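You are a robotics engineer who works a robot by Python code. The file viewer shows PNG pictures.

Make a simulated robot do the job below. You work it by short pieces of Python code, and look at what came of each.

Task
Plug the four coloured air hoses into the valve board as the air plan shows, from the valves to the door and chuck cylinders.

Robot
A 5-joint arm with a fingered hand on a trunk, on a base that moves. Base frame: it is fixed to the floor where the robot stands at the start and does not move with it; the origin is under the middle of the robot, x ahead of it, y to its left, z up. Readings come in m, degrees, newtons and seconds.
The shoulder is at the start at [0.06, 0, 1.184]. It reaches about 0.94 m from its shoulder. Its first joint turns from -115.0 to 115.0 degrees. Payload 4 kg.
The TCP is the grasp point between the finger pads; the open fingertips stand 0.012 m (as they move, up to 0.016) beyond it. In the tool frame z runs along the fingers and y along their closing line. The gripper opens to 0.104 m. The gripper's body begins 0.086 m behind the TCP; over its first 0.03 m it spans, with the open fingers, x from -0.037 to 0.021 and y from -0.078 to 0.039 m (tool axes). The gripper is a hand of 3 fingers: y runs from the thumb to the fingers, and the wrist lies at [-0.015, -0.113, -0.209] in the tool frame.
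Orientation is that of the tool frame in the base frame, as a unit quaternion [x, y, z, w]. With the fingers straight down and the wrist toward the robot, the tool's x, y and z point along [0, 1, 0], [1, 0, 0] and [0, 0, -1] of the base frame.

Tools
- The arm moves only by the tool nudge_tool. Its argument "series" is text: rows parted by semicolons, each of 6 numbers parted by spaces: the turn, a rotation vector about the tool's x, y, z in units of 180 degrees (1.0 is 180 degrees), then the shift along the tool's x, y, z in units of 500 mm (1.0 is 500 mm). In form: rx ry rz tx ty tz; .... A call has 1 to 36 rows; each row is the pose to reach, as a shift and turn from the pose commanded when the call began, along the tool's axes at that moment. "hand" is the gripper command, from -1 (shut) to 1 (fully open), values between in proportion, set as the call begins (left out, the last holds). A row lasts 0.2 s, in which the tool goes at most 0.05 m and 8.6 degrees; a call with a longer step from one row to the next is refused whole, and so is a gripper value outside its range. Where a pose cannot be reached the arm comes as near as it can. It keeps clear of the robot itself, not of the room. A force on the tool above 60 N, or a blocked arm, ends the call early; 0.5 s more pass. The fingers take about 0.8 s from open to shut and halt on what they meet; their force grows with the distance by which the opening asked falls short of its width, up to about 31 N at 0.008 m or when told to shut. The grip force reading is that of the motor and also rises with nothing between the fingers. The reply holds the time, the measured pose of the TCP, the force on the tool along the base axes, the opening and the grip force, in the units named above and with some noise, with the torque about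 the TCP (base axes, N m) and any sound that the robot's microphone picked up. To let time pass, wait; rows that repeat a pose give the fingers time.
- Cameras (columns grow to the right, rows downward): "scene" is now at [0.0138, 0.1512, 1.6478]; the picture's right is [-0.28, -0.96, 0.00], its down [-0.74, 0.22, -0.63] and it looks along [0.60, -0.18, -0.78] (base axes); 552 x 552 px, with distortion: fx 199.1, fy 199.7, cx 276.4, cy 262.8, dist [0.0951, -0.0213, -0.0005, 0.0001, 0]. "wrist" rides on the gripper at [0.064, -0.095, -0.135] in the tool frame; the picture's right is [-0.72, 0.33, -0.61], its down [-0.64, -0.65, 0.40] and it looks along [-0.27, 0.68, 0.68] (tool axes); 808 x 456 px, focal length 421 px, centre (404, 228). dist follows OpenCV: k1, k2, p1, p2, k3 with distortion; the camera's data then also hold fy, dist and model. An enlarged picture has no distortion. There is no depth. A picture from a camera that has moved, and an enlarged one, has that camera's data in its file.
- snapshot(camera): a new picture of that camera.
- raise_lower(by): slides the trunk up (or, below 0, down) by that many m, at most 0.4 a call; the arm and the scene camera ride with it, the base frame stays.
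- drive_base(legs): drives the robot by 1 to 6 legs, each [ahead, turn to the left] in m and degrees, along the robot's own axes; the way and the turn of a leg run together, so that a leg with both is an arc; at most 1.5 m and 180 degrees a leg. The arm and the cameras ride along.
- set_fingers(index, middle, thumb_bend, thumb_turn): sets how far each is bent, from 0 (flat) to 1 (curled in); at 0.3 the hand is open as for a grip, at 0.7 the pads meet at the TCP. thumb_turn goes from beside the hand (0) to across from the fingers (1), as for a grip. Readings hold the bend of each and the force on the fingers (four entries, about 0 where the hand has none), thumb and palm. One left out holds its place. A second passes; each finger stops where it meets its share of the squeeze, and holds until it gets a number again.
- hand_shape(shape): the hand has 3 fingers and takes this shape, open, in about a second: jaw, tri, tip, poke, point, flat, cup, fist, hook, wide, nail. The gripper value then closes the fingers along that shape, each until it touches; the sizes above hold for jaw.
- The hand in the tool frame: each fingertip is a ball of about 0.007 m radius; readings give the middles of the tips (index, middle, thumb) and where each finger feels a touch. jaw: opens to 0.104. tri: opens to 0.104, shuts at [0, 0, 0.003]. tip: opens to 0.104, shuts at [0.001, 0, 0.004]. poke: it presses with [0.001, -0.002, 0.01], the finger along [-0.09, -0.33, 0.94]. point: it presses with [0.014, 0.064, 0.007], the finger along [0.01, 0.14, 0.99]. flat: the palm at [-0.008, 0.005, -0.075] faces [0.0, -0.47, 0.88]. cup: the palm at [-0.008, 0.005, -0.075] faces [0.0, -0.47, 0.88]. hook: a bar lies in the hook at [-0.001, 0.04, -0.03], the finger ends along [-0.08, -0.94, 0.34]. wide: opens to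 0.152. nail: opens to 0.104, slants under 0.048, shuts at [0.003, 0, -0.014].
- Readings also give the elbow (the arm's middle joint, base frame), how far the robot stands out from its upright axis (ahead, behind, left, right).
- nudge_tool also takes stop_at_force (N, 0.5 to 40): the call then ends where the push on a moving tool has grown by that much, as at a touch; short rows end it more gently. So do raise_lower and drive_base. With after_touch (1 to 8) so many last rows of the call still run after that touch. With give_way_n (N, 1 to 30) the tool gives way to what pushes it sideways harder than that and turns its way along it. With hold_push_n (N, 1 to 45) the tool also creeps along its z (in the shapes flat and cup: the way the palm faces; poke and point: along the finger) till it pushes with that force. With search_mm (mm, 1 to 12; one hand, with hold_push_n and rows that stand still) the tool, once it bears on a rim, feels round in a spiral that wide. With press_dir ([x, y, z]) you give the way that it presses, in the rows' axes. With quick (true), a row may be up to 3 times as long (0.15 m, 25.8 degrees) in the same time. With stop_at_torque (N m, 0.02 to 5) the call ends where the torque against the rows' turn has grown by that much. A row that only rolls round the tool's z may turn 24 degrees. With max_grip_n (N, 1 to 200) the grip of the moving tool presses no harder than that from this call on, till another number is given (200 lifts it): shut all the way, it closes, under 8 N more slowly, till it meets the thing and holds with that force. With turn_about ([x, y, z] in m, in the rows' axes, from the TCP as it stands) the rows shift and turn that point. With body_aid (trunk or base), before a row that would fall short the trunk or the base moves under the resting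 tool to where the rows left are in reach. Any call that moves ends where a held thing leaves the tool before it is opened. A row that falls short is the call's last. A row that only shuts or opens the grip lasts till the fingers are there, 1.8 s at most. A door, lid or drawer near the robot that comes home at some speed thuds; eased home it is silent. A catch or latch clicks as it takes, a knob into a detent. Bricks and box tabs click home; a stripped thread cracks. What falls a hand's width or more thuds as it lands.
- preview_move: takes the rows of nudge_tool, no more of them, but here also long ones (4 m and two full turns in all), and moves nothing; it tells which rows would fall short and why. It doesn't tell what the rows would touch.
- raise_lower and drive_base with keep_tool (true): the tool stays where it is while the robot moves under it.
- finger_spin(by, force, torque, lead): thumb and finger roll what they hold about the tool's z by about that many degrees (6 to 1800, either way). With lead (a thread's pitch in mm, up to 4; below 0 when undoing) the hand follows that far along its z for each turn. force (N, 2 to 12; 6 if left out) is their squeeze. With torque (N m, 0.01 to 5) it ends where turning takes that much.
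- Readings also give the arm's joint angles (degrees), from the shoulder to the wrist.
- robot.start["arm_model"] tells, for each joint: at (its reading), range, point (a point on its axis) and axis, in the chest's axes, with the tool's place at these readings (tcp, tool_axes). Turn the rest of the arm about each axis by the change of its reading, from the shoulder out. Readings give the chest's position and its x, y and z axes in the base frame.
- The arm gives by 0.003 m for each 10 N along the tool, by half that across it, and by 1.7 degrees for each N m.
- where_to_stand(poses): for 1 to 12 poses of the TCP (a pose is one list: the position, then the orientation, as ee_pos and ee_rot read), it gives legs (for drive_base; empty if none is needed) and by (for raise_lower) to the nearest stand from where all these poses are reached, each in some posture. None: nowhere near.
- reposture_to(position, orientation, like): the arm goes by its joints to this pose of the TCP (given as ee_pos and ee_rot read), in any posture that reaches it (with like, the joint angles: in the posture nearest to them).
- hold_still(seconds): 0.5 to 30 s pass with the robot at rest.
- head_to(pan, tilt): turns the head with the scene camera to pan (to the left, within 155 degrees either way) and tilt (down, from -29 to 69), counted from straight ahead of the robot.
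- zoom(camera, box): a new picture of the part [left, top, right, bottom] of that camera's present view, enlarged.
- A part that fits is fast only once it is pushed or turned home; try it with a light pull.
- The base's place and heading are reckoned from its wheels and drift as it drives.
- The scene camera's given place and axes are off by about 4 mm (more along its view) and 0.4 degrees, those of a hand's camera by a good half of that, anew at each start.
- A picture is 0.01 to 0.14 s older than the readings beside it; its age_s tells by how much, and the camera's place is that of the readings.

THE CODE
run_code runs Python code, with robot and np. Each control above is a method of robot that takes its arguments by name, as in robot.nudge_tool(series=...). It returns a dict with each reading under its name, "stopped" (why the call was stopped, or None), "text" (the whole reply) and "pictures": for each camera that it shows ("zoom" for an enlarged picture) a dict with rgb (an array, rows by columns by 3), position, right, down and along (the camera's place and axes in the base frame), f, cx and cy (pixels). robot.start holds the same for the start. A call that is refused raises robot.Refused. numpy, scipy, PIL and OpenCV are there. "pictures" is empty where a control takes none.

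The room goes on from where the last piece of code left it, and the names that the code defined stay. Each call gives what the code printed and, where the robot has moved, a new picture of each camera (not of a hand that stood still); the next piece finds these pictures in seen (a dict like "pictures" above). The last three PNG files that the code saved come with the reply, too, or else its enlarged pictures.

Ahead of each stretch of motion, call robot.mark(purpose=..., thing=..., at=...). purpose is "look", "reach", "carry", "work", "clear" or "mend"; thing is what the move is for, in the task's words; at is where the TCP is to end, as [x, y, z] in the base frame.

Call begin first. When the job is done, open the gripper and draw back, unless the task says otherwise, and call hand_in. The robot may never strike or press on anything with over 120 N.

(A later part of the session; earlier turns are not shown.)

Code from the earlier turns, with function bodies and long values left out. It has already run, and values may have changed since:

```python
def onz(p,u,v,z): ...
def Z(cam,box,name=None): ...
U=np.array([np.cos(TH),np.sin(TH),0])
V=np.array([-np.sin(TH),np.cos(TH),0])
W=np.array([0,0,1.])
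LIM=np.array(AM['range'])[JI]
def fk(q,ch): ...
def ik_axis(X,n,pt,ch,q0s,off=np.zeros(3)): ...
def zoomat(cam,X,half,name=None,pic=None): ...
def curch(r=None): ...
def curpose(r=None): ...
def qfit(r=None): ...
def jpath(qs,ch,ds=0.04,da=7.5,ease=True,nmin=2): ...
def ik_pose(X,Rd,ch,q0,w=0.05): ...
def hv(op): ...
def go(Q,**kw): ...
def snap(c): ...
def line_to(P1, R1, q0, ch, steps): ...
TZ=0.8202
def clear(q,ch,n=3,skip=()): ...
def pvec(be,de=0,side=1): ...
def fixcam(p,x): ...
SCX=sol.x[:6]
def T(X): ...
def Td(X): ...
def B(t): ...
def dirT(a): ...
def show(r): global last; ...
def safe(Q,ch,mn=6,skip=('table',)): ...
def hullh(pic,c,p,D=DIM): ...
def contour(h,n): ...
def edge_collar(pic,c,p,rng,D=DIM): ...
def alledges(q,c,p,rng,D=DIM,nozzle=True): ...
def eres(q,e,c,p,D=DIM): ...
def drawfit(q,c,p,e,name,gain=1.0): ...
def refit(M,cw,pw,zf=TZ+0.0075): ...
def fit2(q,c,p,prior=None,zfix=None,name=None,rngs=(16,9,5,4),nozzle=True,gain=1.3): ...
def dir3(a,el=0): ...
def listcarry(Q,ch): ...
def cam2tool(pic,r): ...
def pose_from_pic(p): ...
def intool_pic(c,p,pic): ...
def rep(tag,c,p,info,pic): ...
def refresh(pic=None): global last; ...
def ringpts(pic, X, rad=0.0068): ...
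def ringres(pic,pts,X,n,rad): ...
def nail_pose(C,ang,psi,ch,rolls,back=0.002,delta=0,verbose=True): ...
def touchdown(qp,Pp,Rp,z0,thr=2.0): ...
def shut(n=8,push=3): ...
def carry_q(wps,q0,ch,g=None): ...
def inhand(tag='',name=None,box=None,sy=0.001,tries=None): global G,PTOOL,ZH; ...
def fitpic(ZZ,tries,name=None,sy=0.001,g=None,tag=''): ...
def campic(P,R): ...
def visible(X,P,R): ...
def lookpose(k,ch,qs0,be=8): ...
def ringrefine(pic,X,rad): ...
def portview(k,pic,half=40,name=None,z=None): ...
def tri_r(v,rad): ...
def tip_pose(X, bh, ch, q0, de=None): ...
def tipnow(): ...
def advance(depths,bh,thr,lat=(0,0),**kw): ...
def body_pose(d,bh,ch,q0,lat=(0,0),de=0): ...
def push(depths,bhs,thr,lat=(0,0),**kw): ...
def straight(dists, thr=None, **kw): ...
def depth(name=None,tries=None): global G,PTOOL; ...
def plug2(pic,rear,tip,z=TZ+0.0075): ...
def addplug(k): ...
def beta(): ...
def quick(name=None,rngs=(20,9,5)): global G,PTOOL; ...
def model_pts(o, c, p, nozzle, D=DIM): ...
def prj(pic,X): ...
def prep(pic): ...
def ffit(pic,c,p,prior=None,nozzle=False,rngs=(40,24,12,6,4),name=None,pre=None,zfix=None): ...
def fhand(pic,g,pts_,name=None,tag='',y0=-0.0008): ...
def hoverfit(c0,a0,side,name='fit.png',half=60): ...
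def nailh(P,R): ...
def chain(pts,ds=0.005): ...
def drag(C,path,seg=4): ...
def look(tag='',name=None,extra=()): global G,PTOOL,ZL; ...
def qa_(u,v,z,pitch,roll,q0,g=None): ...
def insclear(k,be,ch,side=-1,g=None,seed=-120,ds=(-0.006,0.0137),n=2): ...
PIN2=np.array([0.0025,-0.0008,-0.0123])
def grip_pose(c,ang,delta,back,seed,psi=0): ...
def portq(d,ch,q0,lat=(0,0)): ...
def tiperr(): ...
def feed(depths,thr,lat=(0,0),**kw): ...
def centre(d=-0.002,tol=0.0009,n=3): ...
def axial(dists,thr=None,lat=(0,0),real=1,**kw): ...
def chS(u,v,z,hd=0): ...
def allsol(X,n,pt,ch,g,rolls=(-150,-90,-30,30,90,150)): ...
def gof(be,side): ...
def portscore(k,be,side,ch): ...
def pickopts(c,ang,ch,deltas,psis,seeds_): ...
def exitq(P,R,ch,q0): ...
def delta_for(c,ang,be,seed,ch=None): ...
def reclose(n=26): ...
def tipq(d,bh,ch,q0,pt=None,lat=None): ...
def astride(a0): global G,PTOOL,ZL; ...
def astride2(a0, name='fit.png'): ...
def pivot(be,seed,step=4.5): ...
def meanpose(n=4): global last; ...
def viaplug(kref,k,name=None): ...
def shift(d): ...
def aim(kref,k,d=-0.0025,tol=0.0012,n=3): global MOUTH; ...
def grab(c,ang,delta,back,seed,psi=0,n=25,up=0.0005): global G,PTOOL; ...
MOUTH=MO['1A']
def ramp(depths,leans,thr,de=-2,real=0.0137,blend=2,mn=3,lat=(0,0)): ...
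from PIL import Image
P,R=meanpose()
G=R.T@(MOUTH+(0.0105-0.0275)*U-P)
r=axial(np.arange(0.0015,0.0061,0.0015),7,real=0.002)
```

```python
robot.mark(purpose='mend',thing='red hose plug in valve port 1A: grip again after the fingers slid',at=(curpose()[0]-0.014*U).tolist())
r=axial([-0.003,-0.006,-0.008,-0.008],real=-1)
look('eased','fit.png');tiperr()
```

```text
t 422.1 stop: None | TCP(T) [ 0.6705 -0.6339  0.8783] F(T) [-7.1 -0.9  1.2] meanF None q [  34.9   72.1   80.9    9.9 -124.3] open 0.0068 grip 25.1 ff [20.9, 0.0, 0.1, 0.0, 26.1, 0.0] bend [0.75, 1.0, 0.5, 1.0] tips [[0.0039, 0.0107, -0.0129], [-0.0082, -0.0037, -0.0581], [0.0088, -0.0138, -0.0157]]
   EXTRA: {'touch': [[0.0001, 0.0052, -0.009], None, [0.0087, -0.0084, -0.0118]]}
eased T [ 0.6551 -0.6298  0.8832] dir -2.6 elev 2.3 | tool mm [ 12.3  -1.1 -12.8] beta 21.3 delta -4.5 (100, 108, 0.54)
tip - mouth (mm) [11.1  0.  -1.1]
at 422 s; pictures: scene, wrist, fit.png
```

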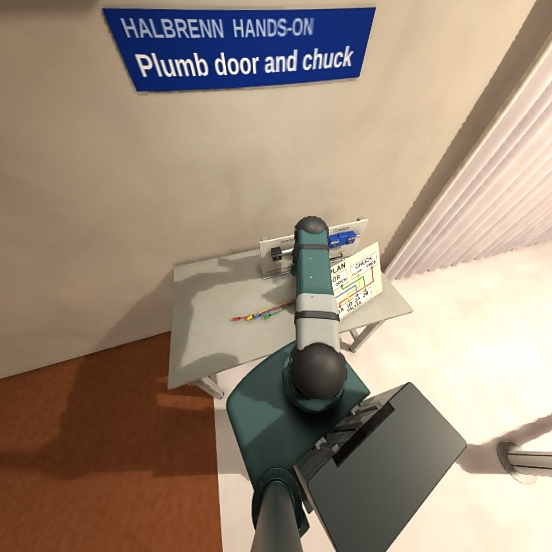

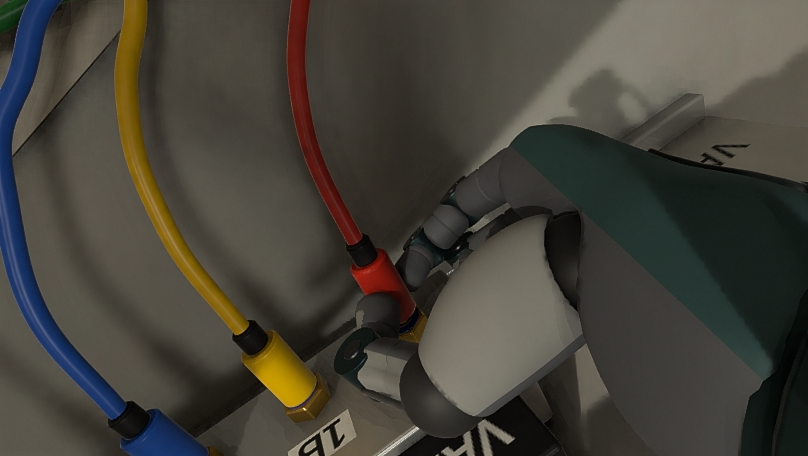

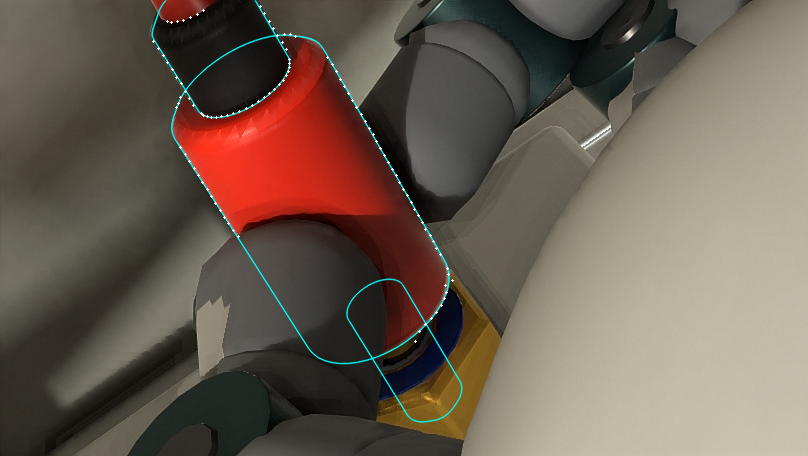

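```python
P,R=meanpose();ch=curch();q0=qfit()
pt=pvec(22,-4,-1);g=np.array([0.003,-0.0013,-0.0133])+0.008*pt
C=MOUTH+(0.0108-0.0275)*U
q1,e=ik_axis(C-0.0028*U,U,pt,ch,[q0],off=g);print(q1.round(1),e,clear(q1,ch,4,skip=('table',)))
Q=np.vstack([q0,jpath([q0,q1],ch,ds=0.006,da=3),q1])
if safe(Q,ch,4):
    r=go(Q,hand=hv(0.021))
    P,R=meanpose();G=R.T@(C-P);PTOOL=R.T@U
    look('open','fit.png');tiperr()
    s=(0.003-G[0])/PTOOL[0];print('axis at pads y,z',((G+s*PTOOL)[1:]*1000).round(1),'s',round(s*1000,1))
```

```text
[  35.8   71.    84.2    8.9 -128.2] 2.1290206471920366e-05 [(22, 'fingers', 'plug1B'), (25, 'ring', 'OPENport'), (26, 'fingers', 'manifold'), (30, 'ring', 'OPENblk')]
rows 8 least clearance (6, 'fingers', 'manifold') at row 0
t 425.4 stop: None | TCP(T) [ 0.6529 -0.641   0.8786] F(T) [ 1.4 -0.1 -0.4] meanF None q [  36.    70.8   84.2    9.1 -128. ] open 0.0219 grip 0.2 ff [0.0, 0.0, 0.0, 0.0, 0.0, 0.0] bend [0.72, 0.93, 0.5, 1.0] tips [[0.0019, 0.0185, -0.0141], [-0.0083, -0.003, -0.0481], [0.0029, -0.0182, -0.0153]]
open T [ 0.6529 -0.63    0.8867] dir -1.7 elev -0.4 | tool mm [ -5.    0.1 -11.9] beta 23.1 delta -4.6 (67, 100, 0.43)
tip - mouth (mm) [8.9 0.3 1. ]
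axis at pads y,z [  0.8 -15.3] s -8.7
at 425 s; pictures: scene, wrist, fit.png
```

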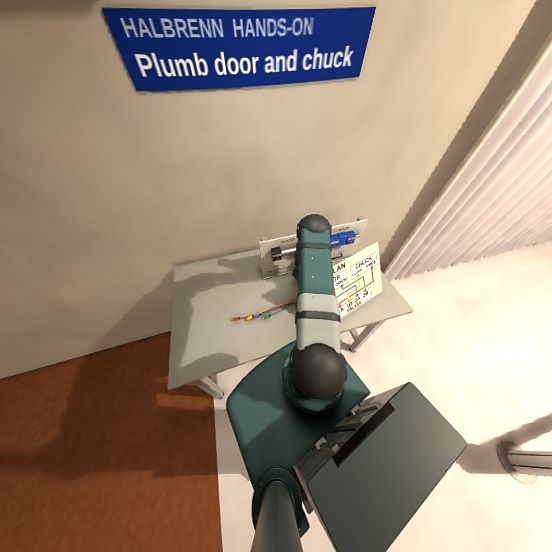

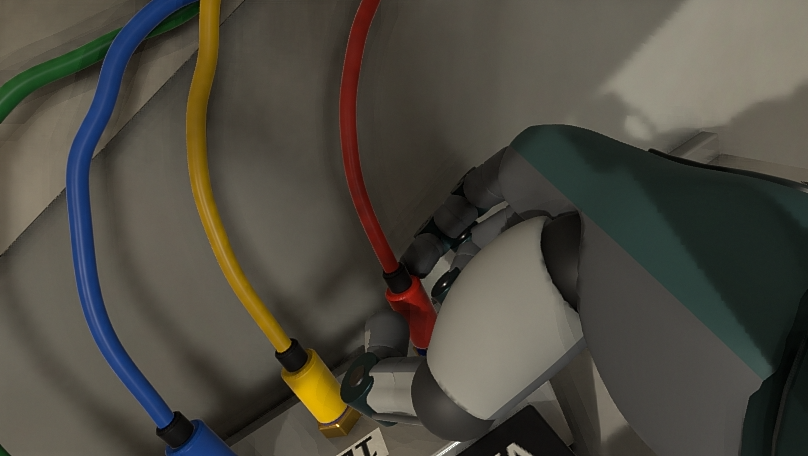

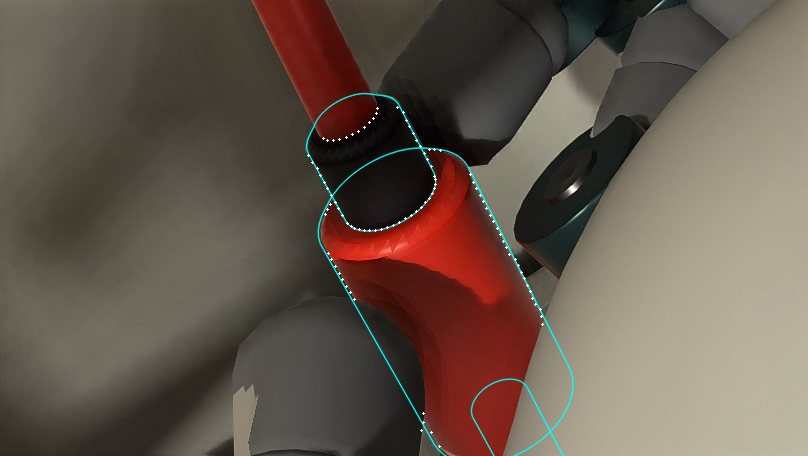

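```python
robot.mark(purpose='work',thing='red hose plug into valve port 1A',at=(curpose()[0]+0.005*U).tolist())
r=robot.nudge_tool(series='0 0 0 0 0 0; 0 0 0 0 0 0',hand=-1,max_grip_n=26);show(r)
look('gripped','fit.png');tiperr()
```

```text
t 426.6 stop: None | TCP(T) [ 0.6536 -0.6406  0.8772] F(T) [ 1.8 -0.4  0.4] meanF [ 0.09  0.05 -0.08] q [  36.    70.8   84.1    9.2 -127.9] open 0.0124 grip 25.8 ff [18.7, 0.0, 0.0, 0.0, 19.0, 0.1] bend [0.74, 0.95, 0.5, 1.0] tips [[0.0033, 0.0116, -0.0155], [-0.0085, -0.0035, -0.0496], [0.0037, -0.0118, -0.0166]]
   EXTRA: {'touch': [[0.0029, 0.0078, -0.0151], None, [0.002, -0.0056, -0.0143]]}
gripped T [ 0.6525 -0.6305  0.8871] dir -1.7 elev -5.7 | tool mm [ -4.   -0.3 -13.1] beta 26.9 delta -0.8 (75, 91, 0.91)
tip - mouth (mm) [ 8.5 -0.2 -1.1]
at 427 s; pictures: scene, wrist, fit.png
```

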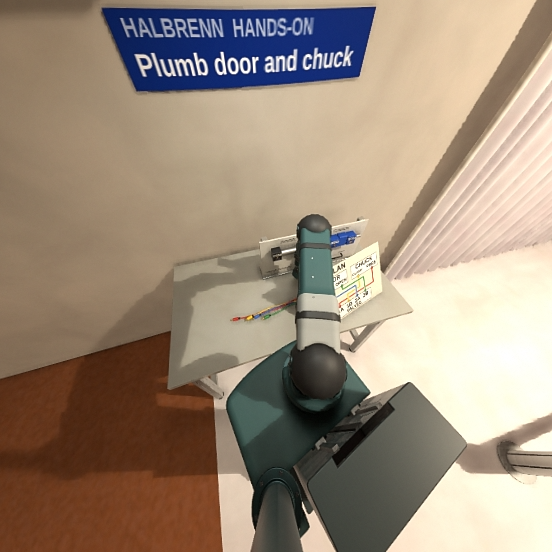

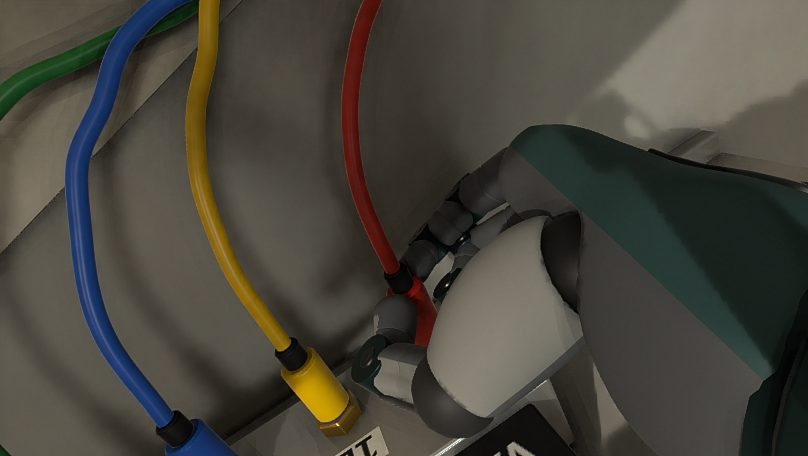

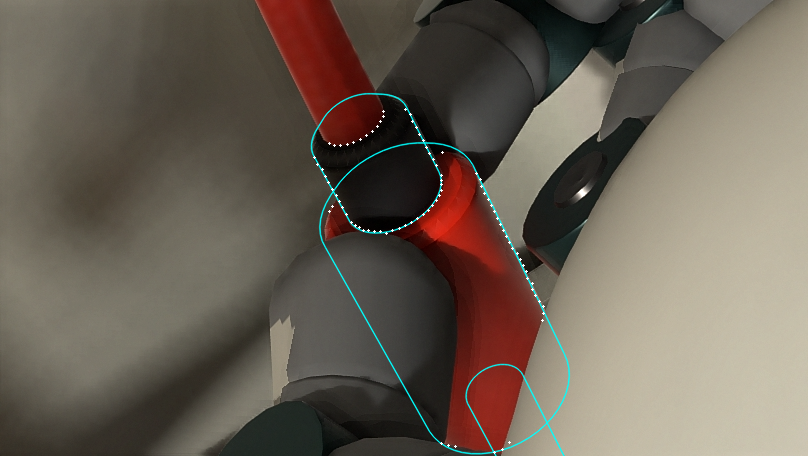

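```python
PTOOL=pvec(23,-4,-1)
r=axial(np.arange(0.002,0.0161,0.002),22,lat=(-0.0005,0),real=0.006)
look('pushed','fit.png');tiperr()
```

```text
rows 3 least clearance (17, 'ring', 'OPENport') at row 2
t 428.6 stop: None | TCP(T) [ 0.6591 -0.6385  0.8762] F(T) [-20.3  -4.    1.9] meanF None q [  35.6   71.9   81.8   11.  -127.7] open 0.012 grip 26.3 ff [21.5, 0.1, 0.1, 0.0, 27.1, 0.0] bend [0.74, 1.0, 0.5, 1.0] tips [[0.0034, 0.0129, -0.0149], [-0.0075, -0.0014, -0.0588], [0.0073, -0.0101, -0.0173]]
   EXTRA: {'touch': [[0.0037, 0.0076, -0.0147], None, [0.0048, -0.0061, -0.0161]]}
pushed T [ 0.6526 -0.6293  0.8861] dir -3.6 elev -5.0 | tool mm [  0.7  -0.4 -14.6] beta 27.6 delta -2.9 (71, 94, 0.68)
tip - mouth (mm) [ 8.5  0.1 -1.8]
at 429 s; pictures: scene, wrist, fit.png
```

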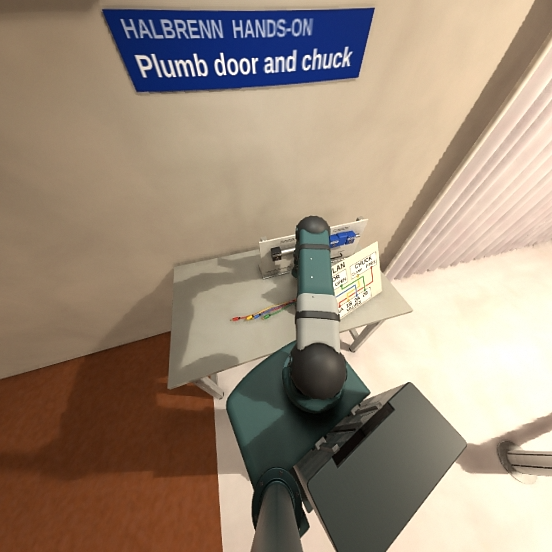

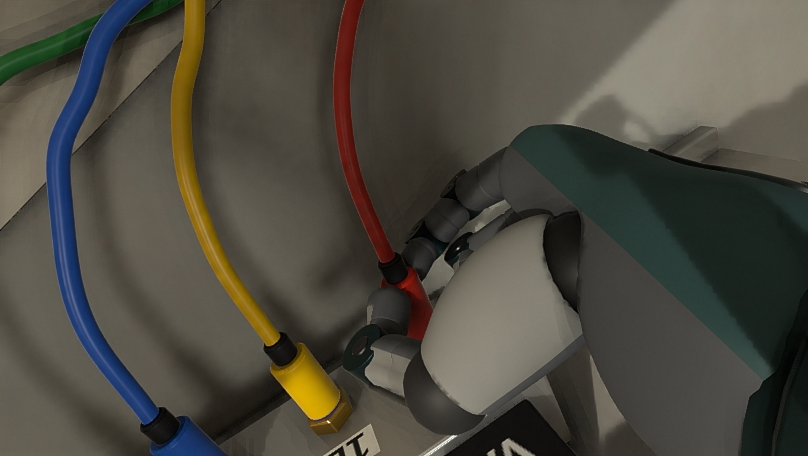

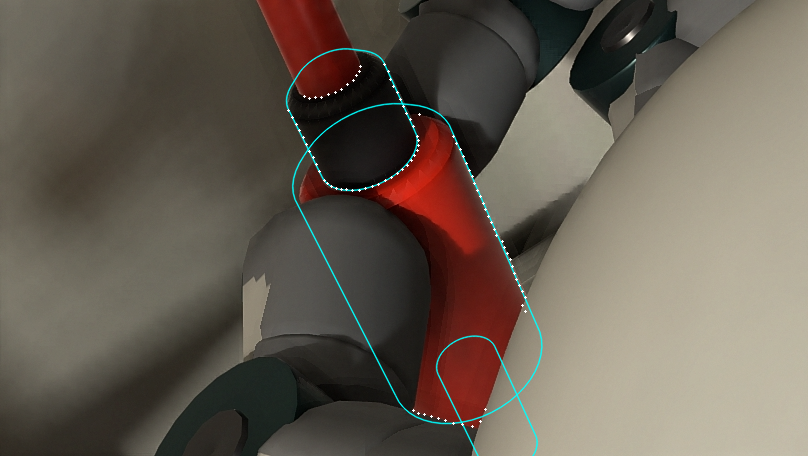

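```python
PTOOL=pvec(23,-4,-1);G=np.array([-0.0003,-0.0008,-0.0135])
P,R=meanpose();ch=curch();q=qfit();Q=[]
for d,l in [(0.0005,-0.001),(0.001,-0.002),(0.002,-0.0028),(0.0035,-0.003),(0.005,-0.0032)]:
    q=ik_axis(P+R@G+d*U+l*V,R@PTOOL,PTOOL,ch,[q],off=G)[0];Q.append(q)
r=go(np.array(Q),stop_at_force=9)
look('pushed','fit.png');tiperr()
```

```text
t 429.9 stop: None | TCP(T) [ 0.663  -0.6397  0.8767] F(T) [-23.7  -1.1   2.4] meanF None q [  35.6   72.4   80.3   12.  -127.7] open 0.0121 grip 26.0 ff [23.2, 0.0, 0.0, 0.1, 27.7, 0.0] bend [0.74, 1.0, 0.5, 1.0] tips [[0.0048, 0.012, -0.0155], [-0.0075, -0.0014, -0.0588], [0.0069, -0.0106, -0.017]]
   EXTRA: {'touch': [[0.0045, 0.008, -0.0148], None, [0.0066, -0.0067, -0.0172]], 'heard': 'snap'}
pushed T [ 0.6565 -0.6293  0.8869] dir -2.2 elev -3.0 | tool mm [  1.2  -0.3 -15.6] beta 25.2 delta -3.5 (79, 98, 0.79)
tip - mouth (mm) [12.5  0.7 -0. ]
at 430 s; pictures: scene, wrist, fit.png
```

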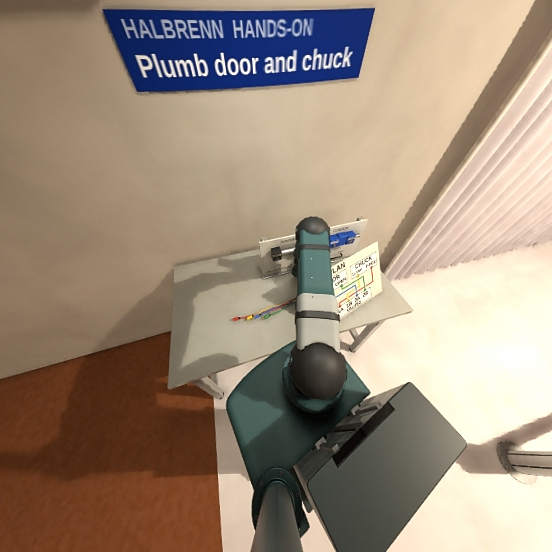

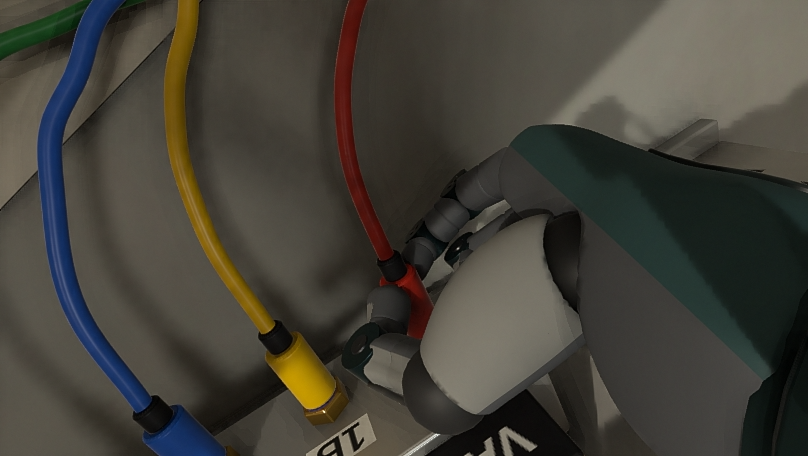

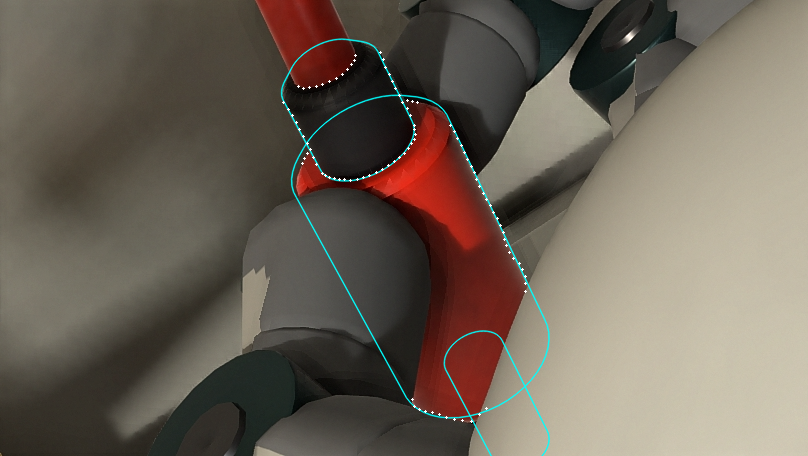

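```python
PTOOL=pvec(23,-4,-1)
robot.mark(purpose='work',thing='light pull on the red plug in 1A',at=(curpose()[0]-0.003*U).tolist())
P,R=meanpose();ch=curch();q=qfit();Q=[]
for d,l in [(-0.005,0.001),(-0.010,0.002),(-0.014,0.0027),(-0.017,0.003),(-0.017,0.003),(-0.017,0.003)]:
    q=ik_axis(P+R@G+d*U+l*V,R@PTOOL,PTOOL,ch,[q],off=G)[0];Q.append(q)
r=go(np.array(Q))
look('pulled','fit.png');tiperr()
```

```text
t 431.2 stop: None | TCP(T) [ 0.6606 -0.6411  0.8773] F(T) [ 4.6 -0.  -0.1] meanF [ 4.1  -1.65  0.71] q [  35.9   71.3   82.7   10.  -127.7] open 0.0108 grip 25.6 ff [21.6, 0.0, 0.1, 0.0, 23.3, 0.0] bend [0.74, 1.0, 0.5, 1.0] tips [[0.0039, 0.0133, -0.0138], [-0.0075, -0.0014, -0.0588], [0.0047, -0.0093, -0.0176]]
   EXTRA: {'touch': [[0.0036, 0.0086, -0.014], None, [0.0046, -0.0063, -0.0144]]}
pulled T [ 0.6546 -0.6294  0.8884] dir -0.8 elev -16.7 | tool mm [  1.3   0.  -15.6] beta 34.0 delta 7.8 (52, 88, 0.95)
tip - mouth (mm) [ 9.5  1.3 -5. ]
at 431 s; pictures: scene, wrist, fit.png
```

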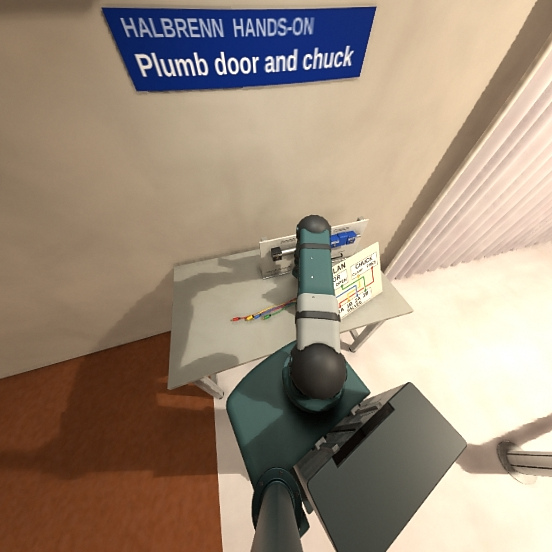

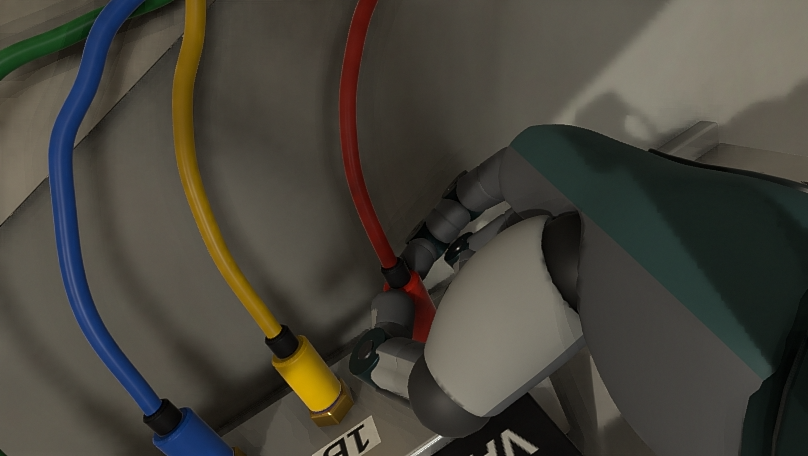

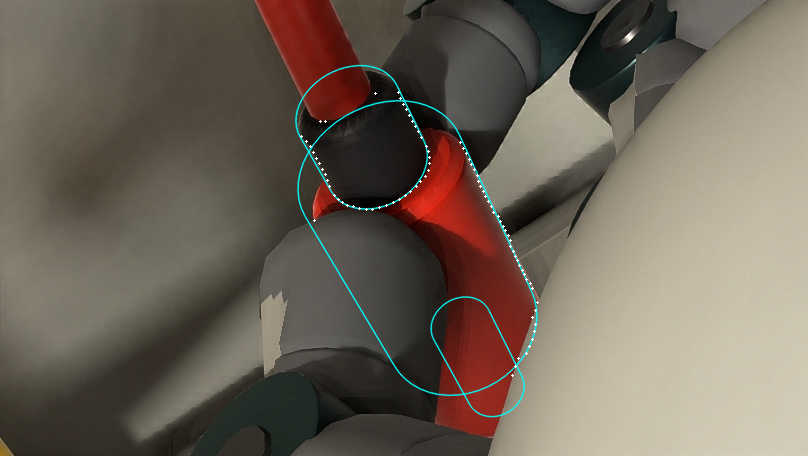

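```python
PTOOL=pvec(23,-4,-1);G=np.array([-0.0003,-0.0008,-0.0145])
r=axial([-0.002,-0.002,-0.002],real=-1)
sp=fixcam(snap('scene'),SCX)
zz=zoomat('scene',B([0.47,-0.30,TZ]),46,'z.png',sp);zz=fixcam(zz,SCX);print(zz['rgb'].shape)
```

```text
t 431.9 stop: None | TCP(T) [ 0.6598 -0.6424  0.8779] F(T) [ 7.3 -0.3 -0.6] meanF [ 7.37 -0.53  0.1 ] q [  36.    71.1   82.9    9.9 -127.7] open 0.0107 grip 25.3 ff [21.3, 0.0, 0.0, 0.0, 22.8, 0.0] bend [0.74, 1.0, 0.5, 1.0] tips [[0.0039, 0.0133, -0.0138], [-0.0075, -0.0014, -0.0588], [0.0039, -0.0099, -0.0169]]
   EXTRA: {'touch': [[0.0045, 0.0097, -0.0143], None, [0.0024, -0.0053, -0.0148]]}
(552, 552, 3)
at 432 s; pictures: scene, wrist, z.png
```

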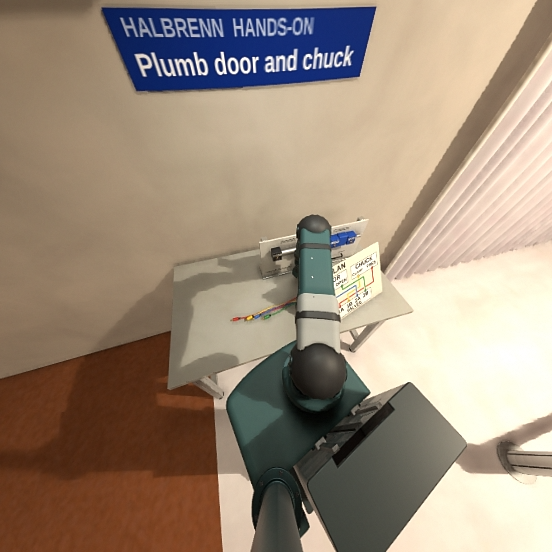

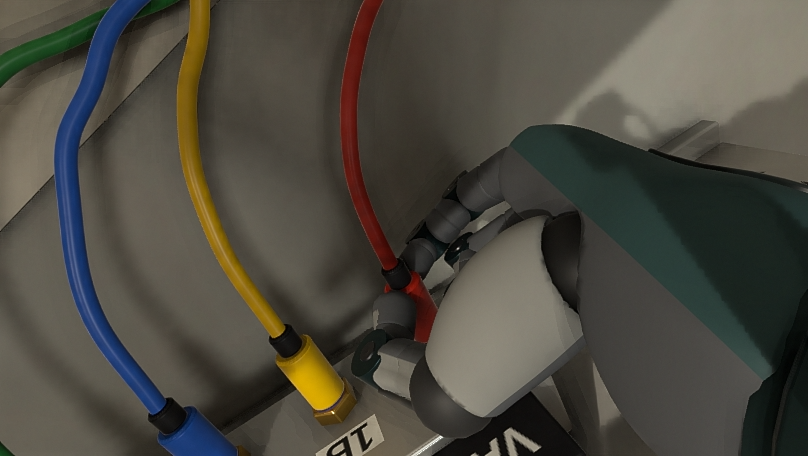

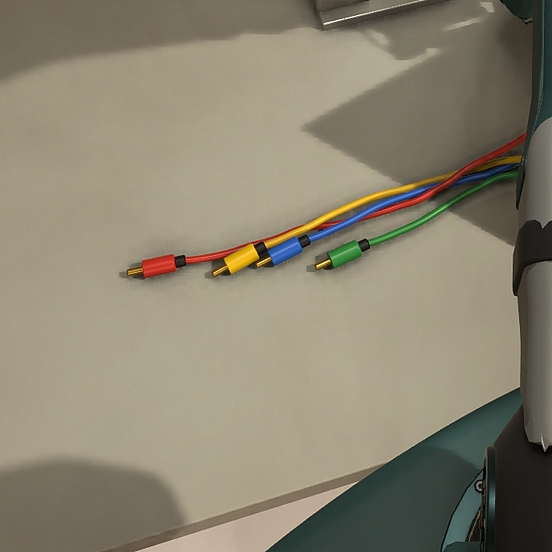

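```python
z2=fixcam(zoomat('scene',B([0.47,-0.285,TZ]),24,None,sp),SCX)
Image.fromarray(z2['rgb']).resize((1104,1104),Image.LANCZOS).save('z.png')
E={}
for k,a,b in [('red',(185,261),(127,272)),('yellow',(266,246),(213,274)),('blue',(309,239),(257,265)),('green',(369,243),(315,267))]:
    c,a_,L=plug2(zz,a,b);E[k]=(c,a_);print(k,T(c).round(3),round(a_),round(L,4))
ch=curch()
for k in ['red','yellow','blue']:
    print(k);pickopts(*E[k],ch,[5],[0],(-170,-100,0,100,170))
print(LIM)
```

```text
red [ 0.507 -0.209  0.828] 85 0.0488
yellow [ 0.494 -0.278  0.828] 104 0.0497
blue [ 0.49  -0.315  0.828] 102 0.0489
green [ 0.473 -0.362  0.828] 99 0.0502
red
de 5 psi 0 q [ -6.  78. 114. -53.  27.] pitch 50 side 1 beta 17 [(45, 'palm', 'table'), (84, 'ring', 'table')]
yellow
de 5 psi 0 q [  -5.   84.   73.   61. -165.] pitch 128 side -1 beta -9 [(49, 'palm', 'table'), (91, 'ring', 'table')]
de 5 psi 0 q [  0.  76. 119. -52.  -5.] pitch 53 side 1 beta -3 [(52, 'palm', 'table'), (96, 'ring', 'table')]
blue
de 5 psi 0 q [  -0.   82.   78.   58. -170.] pitch 127 side -1 beta -6 [(50, 'palm', 'table'), (92, 'ring', 'table')]
de 5 psi 0 q [  5.  76. 121. -54.  -9.] pitch 53 side 1 beta -5 [(52, 'palm', 'table'), (96, 'ring', 'table')]
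[[-112.  112.]
 [ -18.  155.]
 [   2.  147.]
 [-115.  115.]
 [-172.  172.]]
at 432 s; pictures: z.png
```

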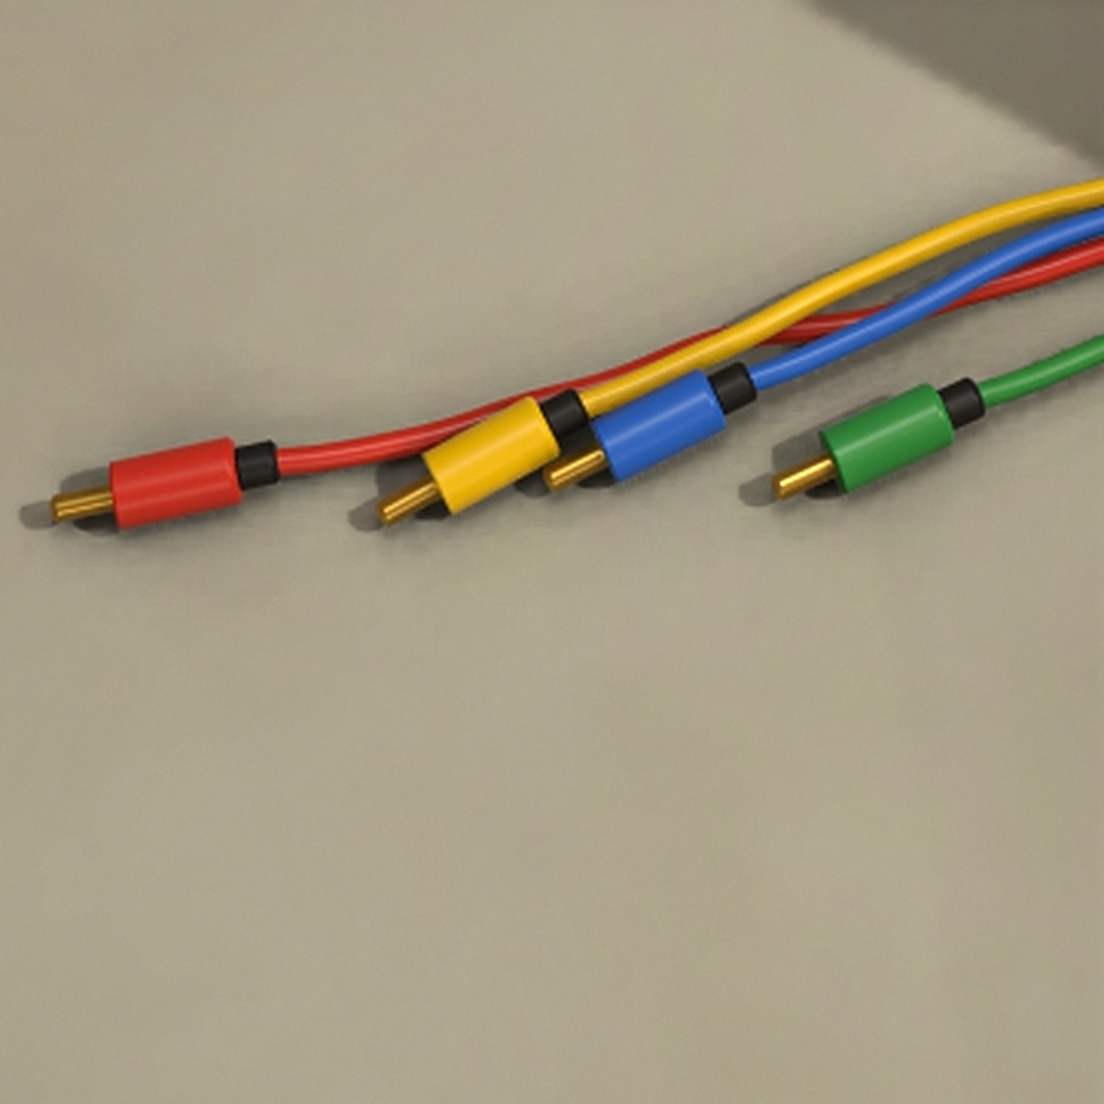

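```python
addplug('1A')
P,R=meanpose();ch=curch();q0=qfit()
q1,q2=exitq(P,R,ch,q0)
c,a=E['yellow']
qp,Pg,Rp=grip_pose(c+0.02*dirT(a),a,5,0,0)
qh=ik_pose(Pg+[0,0,0.045],Rp,ch,qp)
g0=np.zeros(3)
q3=qa_(0.625,-0.585,0.925,72,-122,q2,g=g0);q4=qa_(0.56,-0.44,0.945,63,-70,q3,g=g0)
Q=np.vstack([q0,q1,jpath([q1,q2,q3,q4,qh],ch)])
for q in Q: print(q.round(0),T(fk(q,ch)[0]).round(3),clear(q,ch,2,skip=('plug1A',)))
```

```text
nail q [ -2.4  76.2 118.4 -51.6  -1.6] err 0.0000 beta -0.9 side 1.0 wrist [ 0.387 -0.309  1.023] [(220, 'palm', 'foot'), (225, 'forearm', 'plan'), (230, 'fingers', 'foot')]
[  36.   71.   83.   10. -128.] [ 0.66  -0.641  0.878] [(17, 'ring', 'OPENport'), (18, 'fingers', 'manifold')]
[  36.   70.   85.    9. -127.] [ 0.655 -0.634  0.885] [(23, 'fingers', 'manifold'), (24, 'ring', 'OPENport')]
[  35.   67.   89.    8. -127.] [ 0.647 -0.625  0.895] [(32, 'fingers', 'manifold'), (35, 'ring', 'OPENport')]
[  33.   63.   96.    5. -125.] [ 0.635 -0.605  0.913] [(22, 'cam', 'plan'), (36, 'stalk', 'plan')]
[  31.   59.  104.   -1. -120.] [ 0.618 -0.572  0.928] [(6, 'cam', 'plan'), (21, 'stalk', 'plan')]
[  28.   56.  110.   -5. -111.] [ 0.598 -0.541  0.934] [(16, 'cam', 'plan'), (28, 'stalk', 'plan')]
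[  25.   54.  114.   -9. -102.] [ 0.582 -0.516  0.938] [(50, 'cam', 'plan'), (59, 'stalk', 'plan')]
[ 23.  53. 118. -12. -93.] [ 0.569 -0.494  0.94 ] [(81, 'cam', 'plan'), (89, 'stalk', 'plan')]
[ 21.  52. 120. -15. -84.] [ 0.56  -0.473  0.942] [(107, 'block', 'plan'), (107, 'palm', 'SHUTblk')]
[ 19.  51. 122. -19. -75.] [ 0.558 -0.452  0.944] [(113, 'fingers', 'SHUTport'), (113, 'palm', 'SHUTblk')]
[ 16.  51. 123. -23. -66.] [ 0.563 -0.429  0.945] [(114, 'fingers', 'SHUTblk'), (116, 'fingers', 'SHUTport')]
[ 14.  52. 124. -26. -57.] [ 0.566 -0.404  0.944] [(122, 'fingers', 'SHUTblk'), (123, 'fingers', 'table')]
[ 11.  53. 124. -30. -48.] [ 0.565 -0.379  0.938] [(120, 'fingers', 'table'), (136, 'fingers', 'SHUTblk')]
[  9.  55. 124. -34. -39.] [ 0.56  -0.353  0.929] [(112, 'fingers', 'table'), (148, 'palm', 'board')]
[  6.  57. 125. -38. -30.] [ 0.55  -0.328  0.917] [(101, 'fingers', 'table'), (145, 'palm', 'table')]
[  3.  60. 125. -42. -21.] [ 0.536 -0.305  0.902] [(87, 'fingers', 'table'), (134, 'palm', 'table')]
[  1.  63. 125. -46. -12.] [ 0.518 -0.283  0.884] [(70, 'fingers', 'table'), (119, 'palm', 'table')]
[ -1.  66. 125. -48.  -5.] [ 0.501 -0.268  0.87 ] [(56, 'fingers', 'table'), (106, 'palm', 'table')]
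[ -2.  68. 125. -50.  -2.] [ 0.49  -0.261  0.861] [(48, 'fingers', 'table'), (98, 'palm', 'table')]
at 432 s; pictures: none, as the robot has not moved
```

```python
best=None
for u3,v3,z3,p3,r3 in [(0.635,-0.57,0.915,72,-130),(0.635,-0.56,0.915,74,-132),(0.64,-0.56,0.91,72,-135),(0.63,-0.55,0.915,72,-135)]:
    q3=qa_(u3,v3,z3,p3,r3,q2,g=g0);q4=qa_(0.57,-0.43,0.935,64,-80,q3,g=g0)
    Q=np.vstack([q0,q1,jpath([q1,q2,q3,q4,qh],ch)])
    m=min(clear(q,ch,1,skip=('plug1A',))[0] for q in Q[3:]);print(u3,v3,z3,p3,r3,m,len(Q))
    if best is None or m[0]>best[0]: best=(m[0],Q)
if best[0]>=18:
    robot.mark(purpose='clear',thing='let go of the red plug in 1A',at=fk(q2,ch)[0].tolist())
    Q=best[1];r=go(Q[:3],hand=hv(0.022))
    robot.mark(purpose='reach',thing='free end of the yellow hose, to lay it across the red hose',at=Pg.tolist())
    r=go(Q[3:],hand=hv(0.025))
    cy_,ay_=hoverfit(*E['yellow'],1)
```

```text
0.635 -0.57 0.915 72 -130 (21, 'cam', 'plan') 21
0.635 -0.56 0.915 74 -132 (24, 'cam', 'plan') 21
0.64 -0.56 0.91 72 -135 (30, 'cam', 'plan') 22
0.63 -0.55 0.915 72 -135 (23, 'cam', 'plan') 22
t 434.8 stop: None | TCP(T) [ 0.6424 -0.6248  0.8942] F(T) [-0.1 -0.4  0.5] meanF None q [  34.9   67.    89.7    7.2 -127.2] open 0.0224 grip 0.1 ff [0.0, 0.0, 0.0, 0.0, 0.0, 0.0] bend [0.72, 0.93, 0.5, 1.0] tips [[0.0031, 0.0184, -0.0146], [-0.0089, -0.0047, -0.0481], [0.0034, -0.0193, -0.0152]]
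t 439.1 stop: None | TCP(T) [ 0.4915 -0.2613  0.8592] F(T) [0.  0.9 0.8] meanF None q [ -2.5  67.9 124.5 -49.   -1.6] open 0.0257 grip 0.0 ff [0.1, 0.0, 0.1, 0.2, 0.0, 0.0] bend [0.71, 0.93, 0.5, 1.0] tips [[0.0014, 0.0205, -0.0143], [-0.0089, -0.0047, -0.0481], [0.0019, -0.0211, -0.0147]]
plug [ 0.4972 -0.2761  0.8277] dir 105.0 (41, 47, 0.63)
at 439 s; pictures: scene, wrist, fit.png
```

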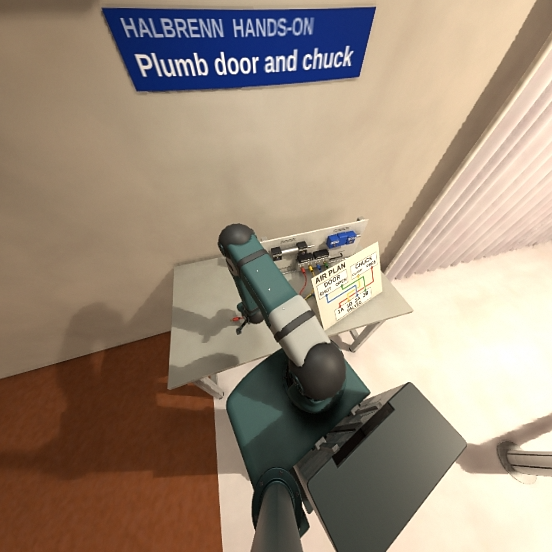

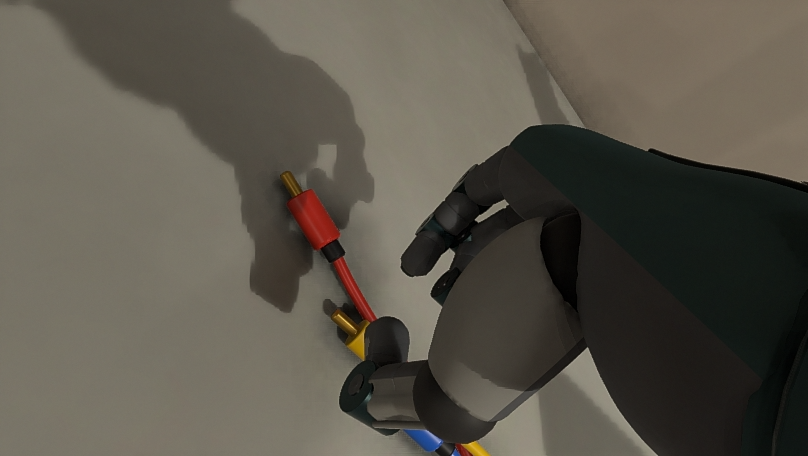

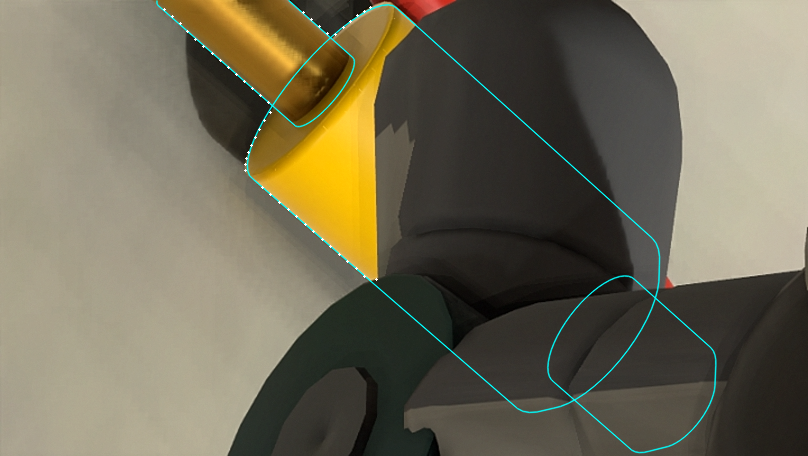

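```python
wp=snap('wrist')
ax=dirT(ay_);lt=np.cross(ax,W)
for px in [(338,262),(345,277),(352,291),(361,305),(371,319)]:
    X=onz(wp,*px,TZ+0.0045);print(T(X).round(4),'s %.1f lat %.1f'%((X-cy_)@ax*1000,(X-cy_)@lt*1000))
cr_,ar_=hoverfit(*E['red'],1,name=None)
print('red plug s,lat',(cr_-cy_)@ax,(cr_-cy_)@lt)
sp=fixcam(snap('scene'),SCX);zv=fixcam(zoomat('scene',B([0.60,-0.62,0.88]),34,None,sp),SCX);Image.fromarray(zv['rgb']).resize((1104,1104),Image.LANCZOS).save('z.png')
Z('wrist',[270,220,470,332],'z2.png');None
```

```text
[ 0.5105 -0.2311  0.8247] s 39.9 lat 24.5
[ 0.5088 -0.2392  0.8247] s 32.6 lat 20.8
[ 0.5074 -0.2468  0.8247] s 25.6 lat 17.5
[ 0.5071 -0.2551  0.8247] s 17.7 lat 15.0
[ 0.5072 -0.2637  0.8247] s 9.4 lat 12.9
plug [ 0.5106 -0.2076  0.8278] dir 86.6 (125, 136, 0.32)
red plug s,lat 0.0626993723452577 0.030703076843206615
at 439 s; pictures: z.png, z2.png
```

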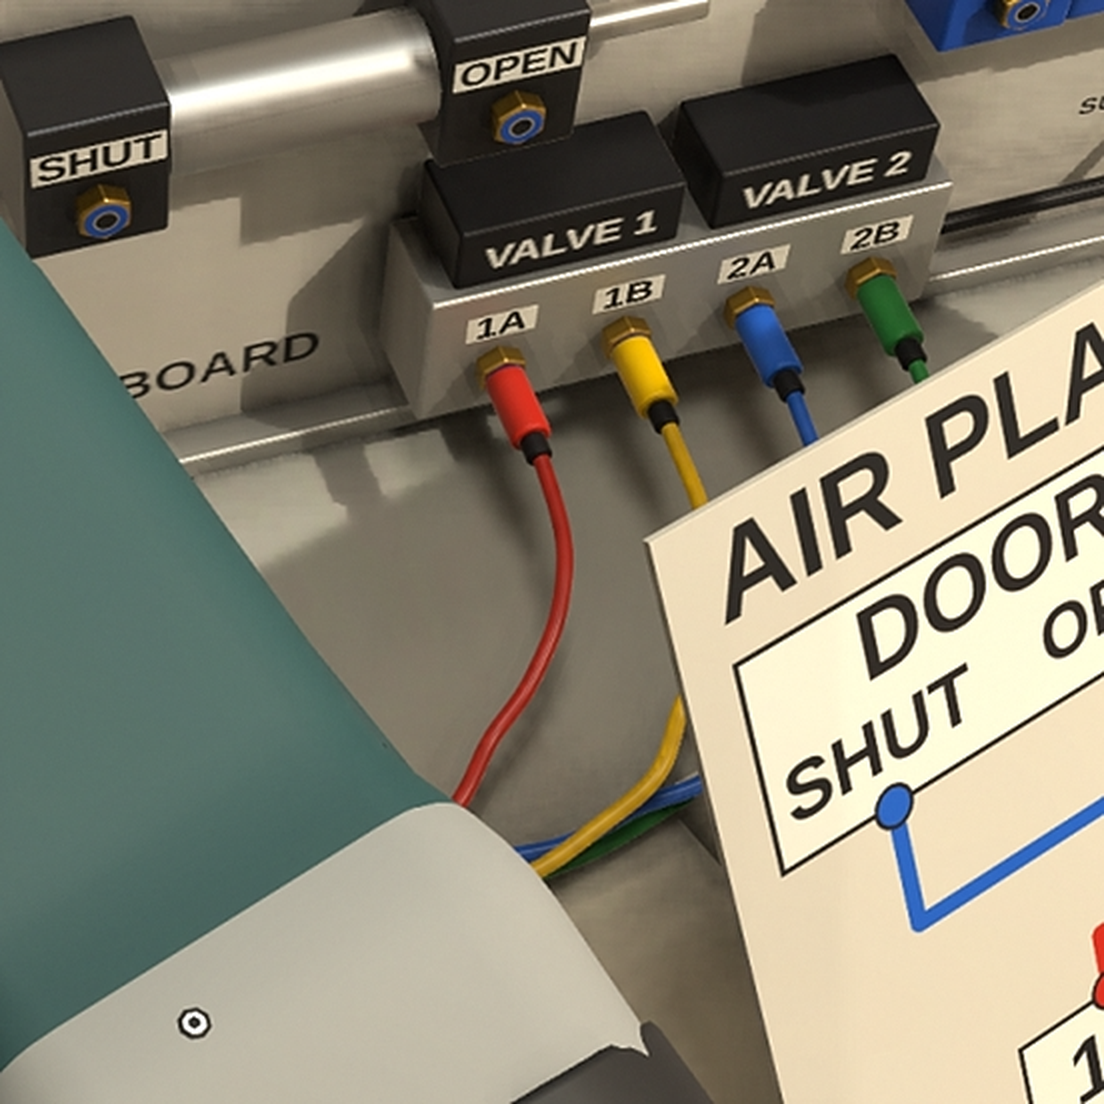

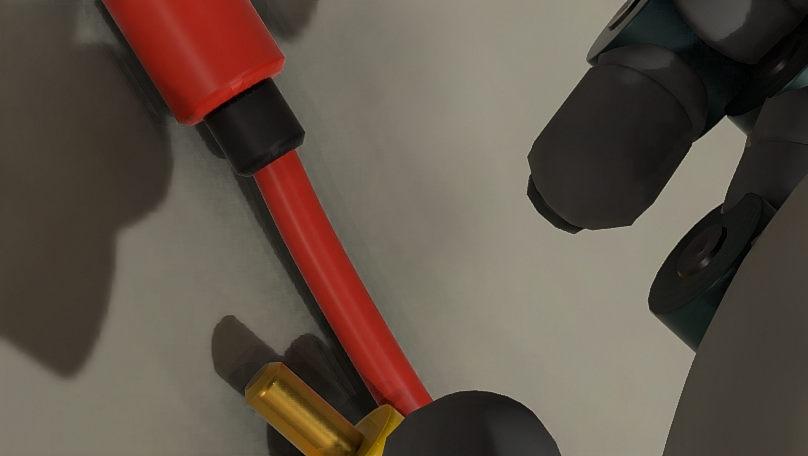

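```python
qp,Pg,Rp=grip_pose(cy_,ay_,5,-0.003,0);Pg=Pg+[0,0,0.0005-0.0008];meanpose();ch=curch()
steps=[Pg+(s-3)*1e-3*ax+(l-17.5)*1e-3*lt+[0,0,h] for s,l,h in [(35,11,0.012),(35,11,0.003),(33,11.5,0),(26,13.5,0),(18,16,0),(10,17.5,0),(3,17.5,0),(3,17.5,0)]]
Q=line_to(Pg,Rp,qp,ch,steps);Q=np.r_[jpath([qfit(),Q[0]],ch,ds=0.016,da=5,ease=False),Q[1:]]
if safe(Q,ch,8):
    r=go(Q,hand=hv(0.019))
    X=cy_+0.003*ax;X[2]=TZ+0.0075;P,R=meanpose();print('pinch - axis',(Td(P+R@PIN2-X)*1000).round(1))
    astride2(ay_)
```

```text
nail q [ -0.3  75.9 118.  -51.1  -5.6] err 0.0000 beta -3.4 side 1.0 wrist [ 0.393 -0.317  1.024] [(208, 'palm', 'foot'), (215, 'forearm', 'plan'), (216, 'fingers', 'foot')]
rows 10 least clearance (209, 'palm', 'foot') at row 8
t 441.6 stop: None | TCP(T) [ 0.4985 -0.276   0.8156] F(T) [-0.9  1.1  3.3] meanF None q [ -0.3  75.4 118.4 -50.9  -5.5] open 0.0199 grip 0.1 ff [1.0, 0.0, 0.1, 0.0, 0.1, 0.1] bend [0.72, 0.93, 0.5, 1.0] tips [[0.0035, 0.0166, -0.0139], [-0.0089, -0.0047, -0.0481], [0.0031, -0.0167, -0.0159]]
   EXTRA: {'touch': [[0.0064, 0.0323, -0.0141], None, None]}
pinch - axis [0.6 0.7 1. ]
astride T [ 0.4994 -0.276   0.8282] dir 98.9 elev -1.6 | tool mm [ -1.6   0.2 -11.5] beta -1.6 delta 11.0 (84, 87, 0.56)
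pinch above axis (mm) 1.0
axis at the pads: y 1.1 z -11.7, s 4.7
at 442 s; pictures: scene, wrist, fit.png
```

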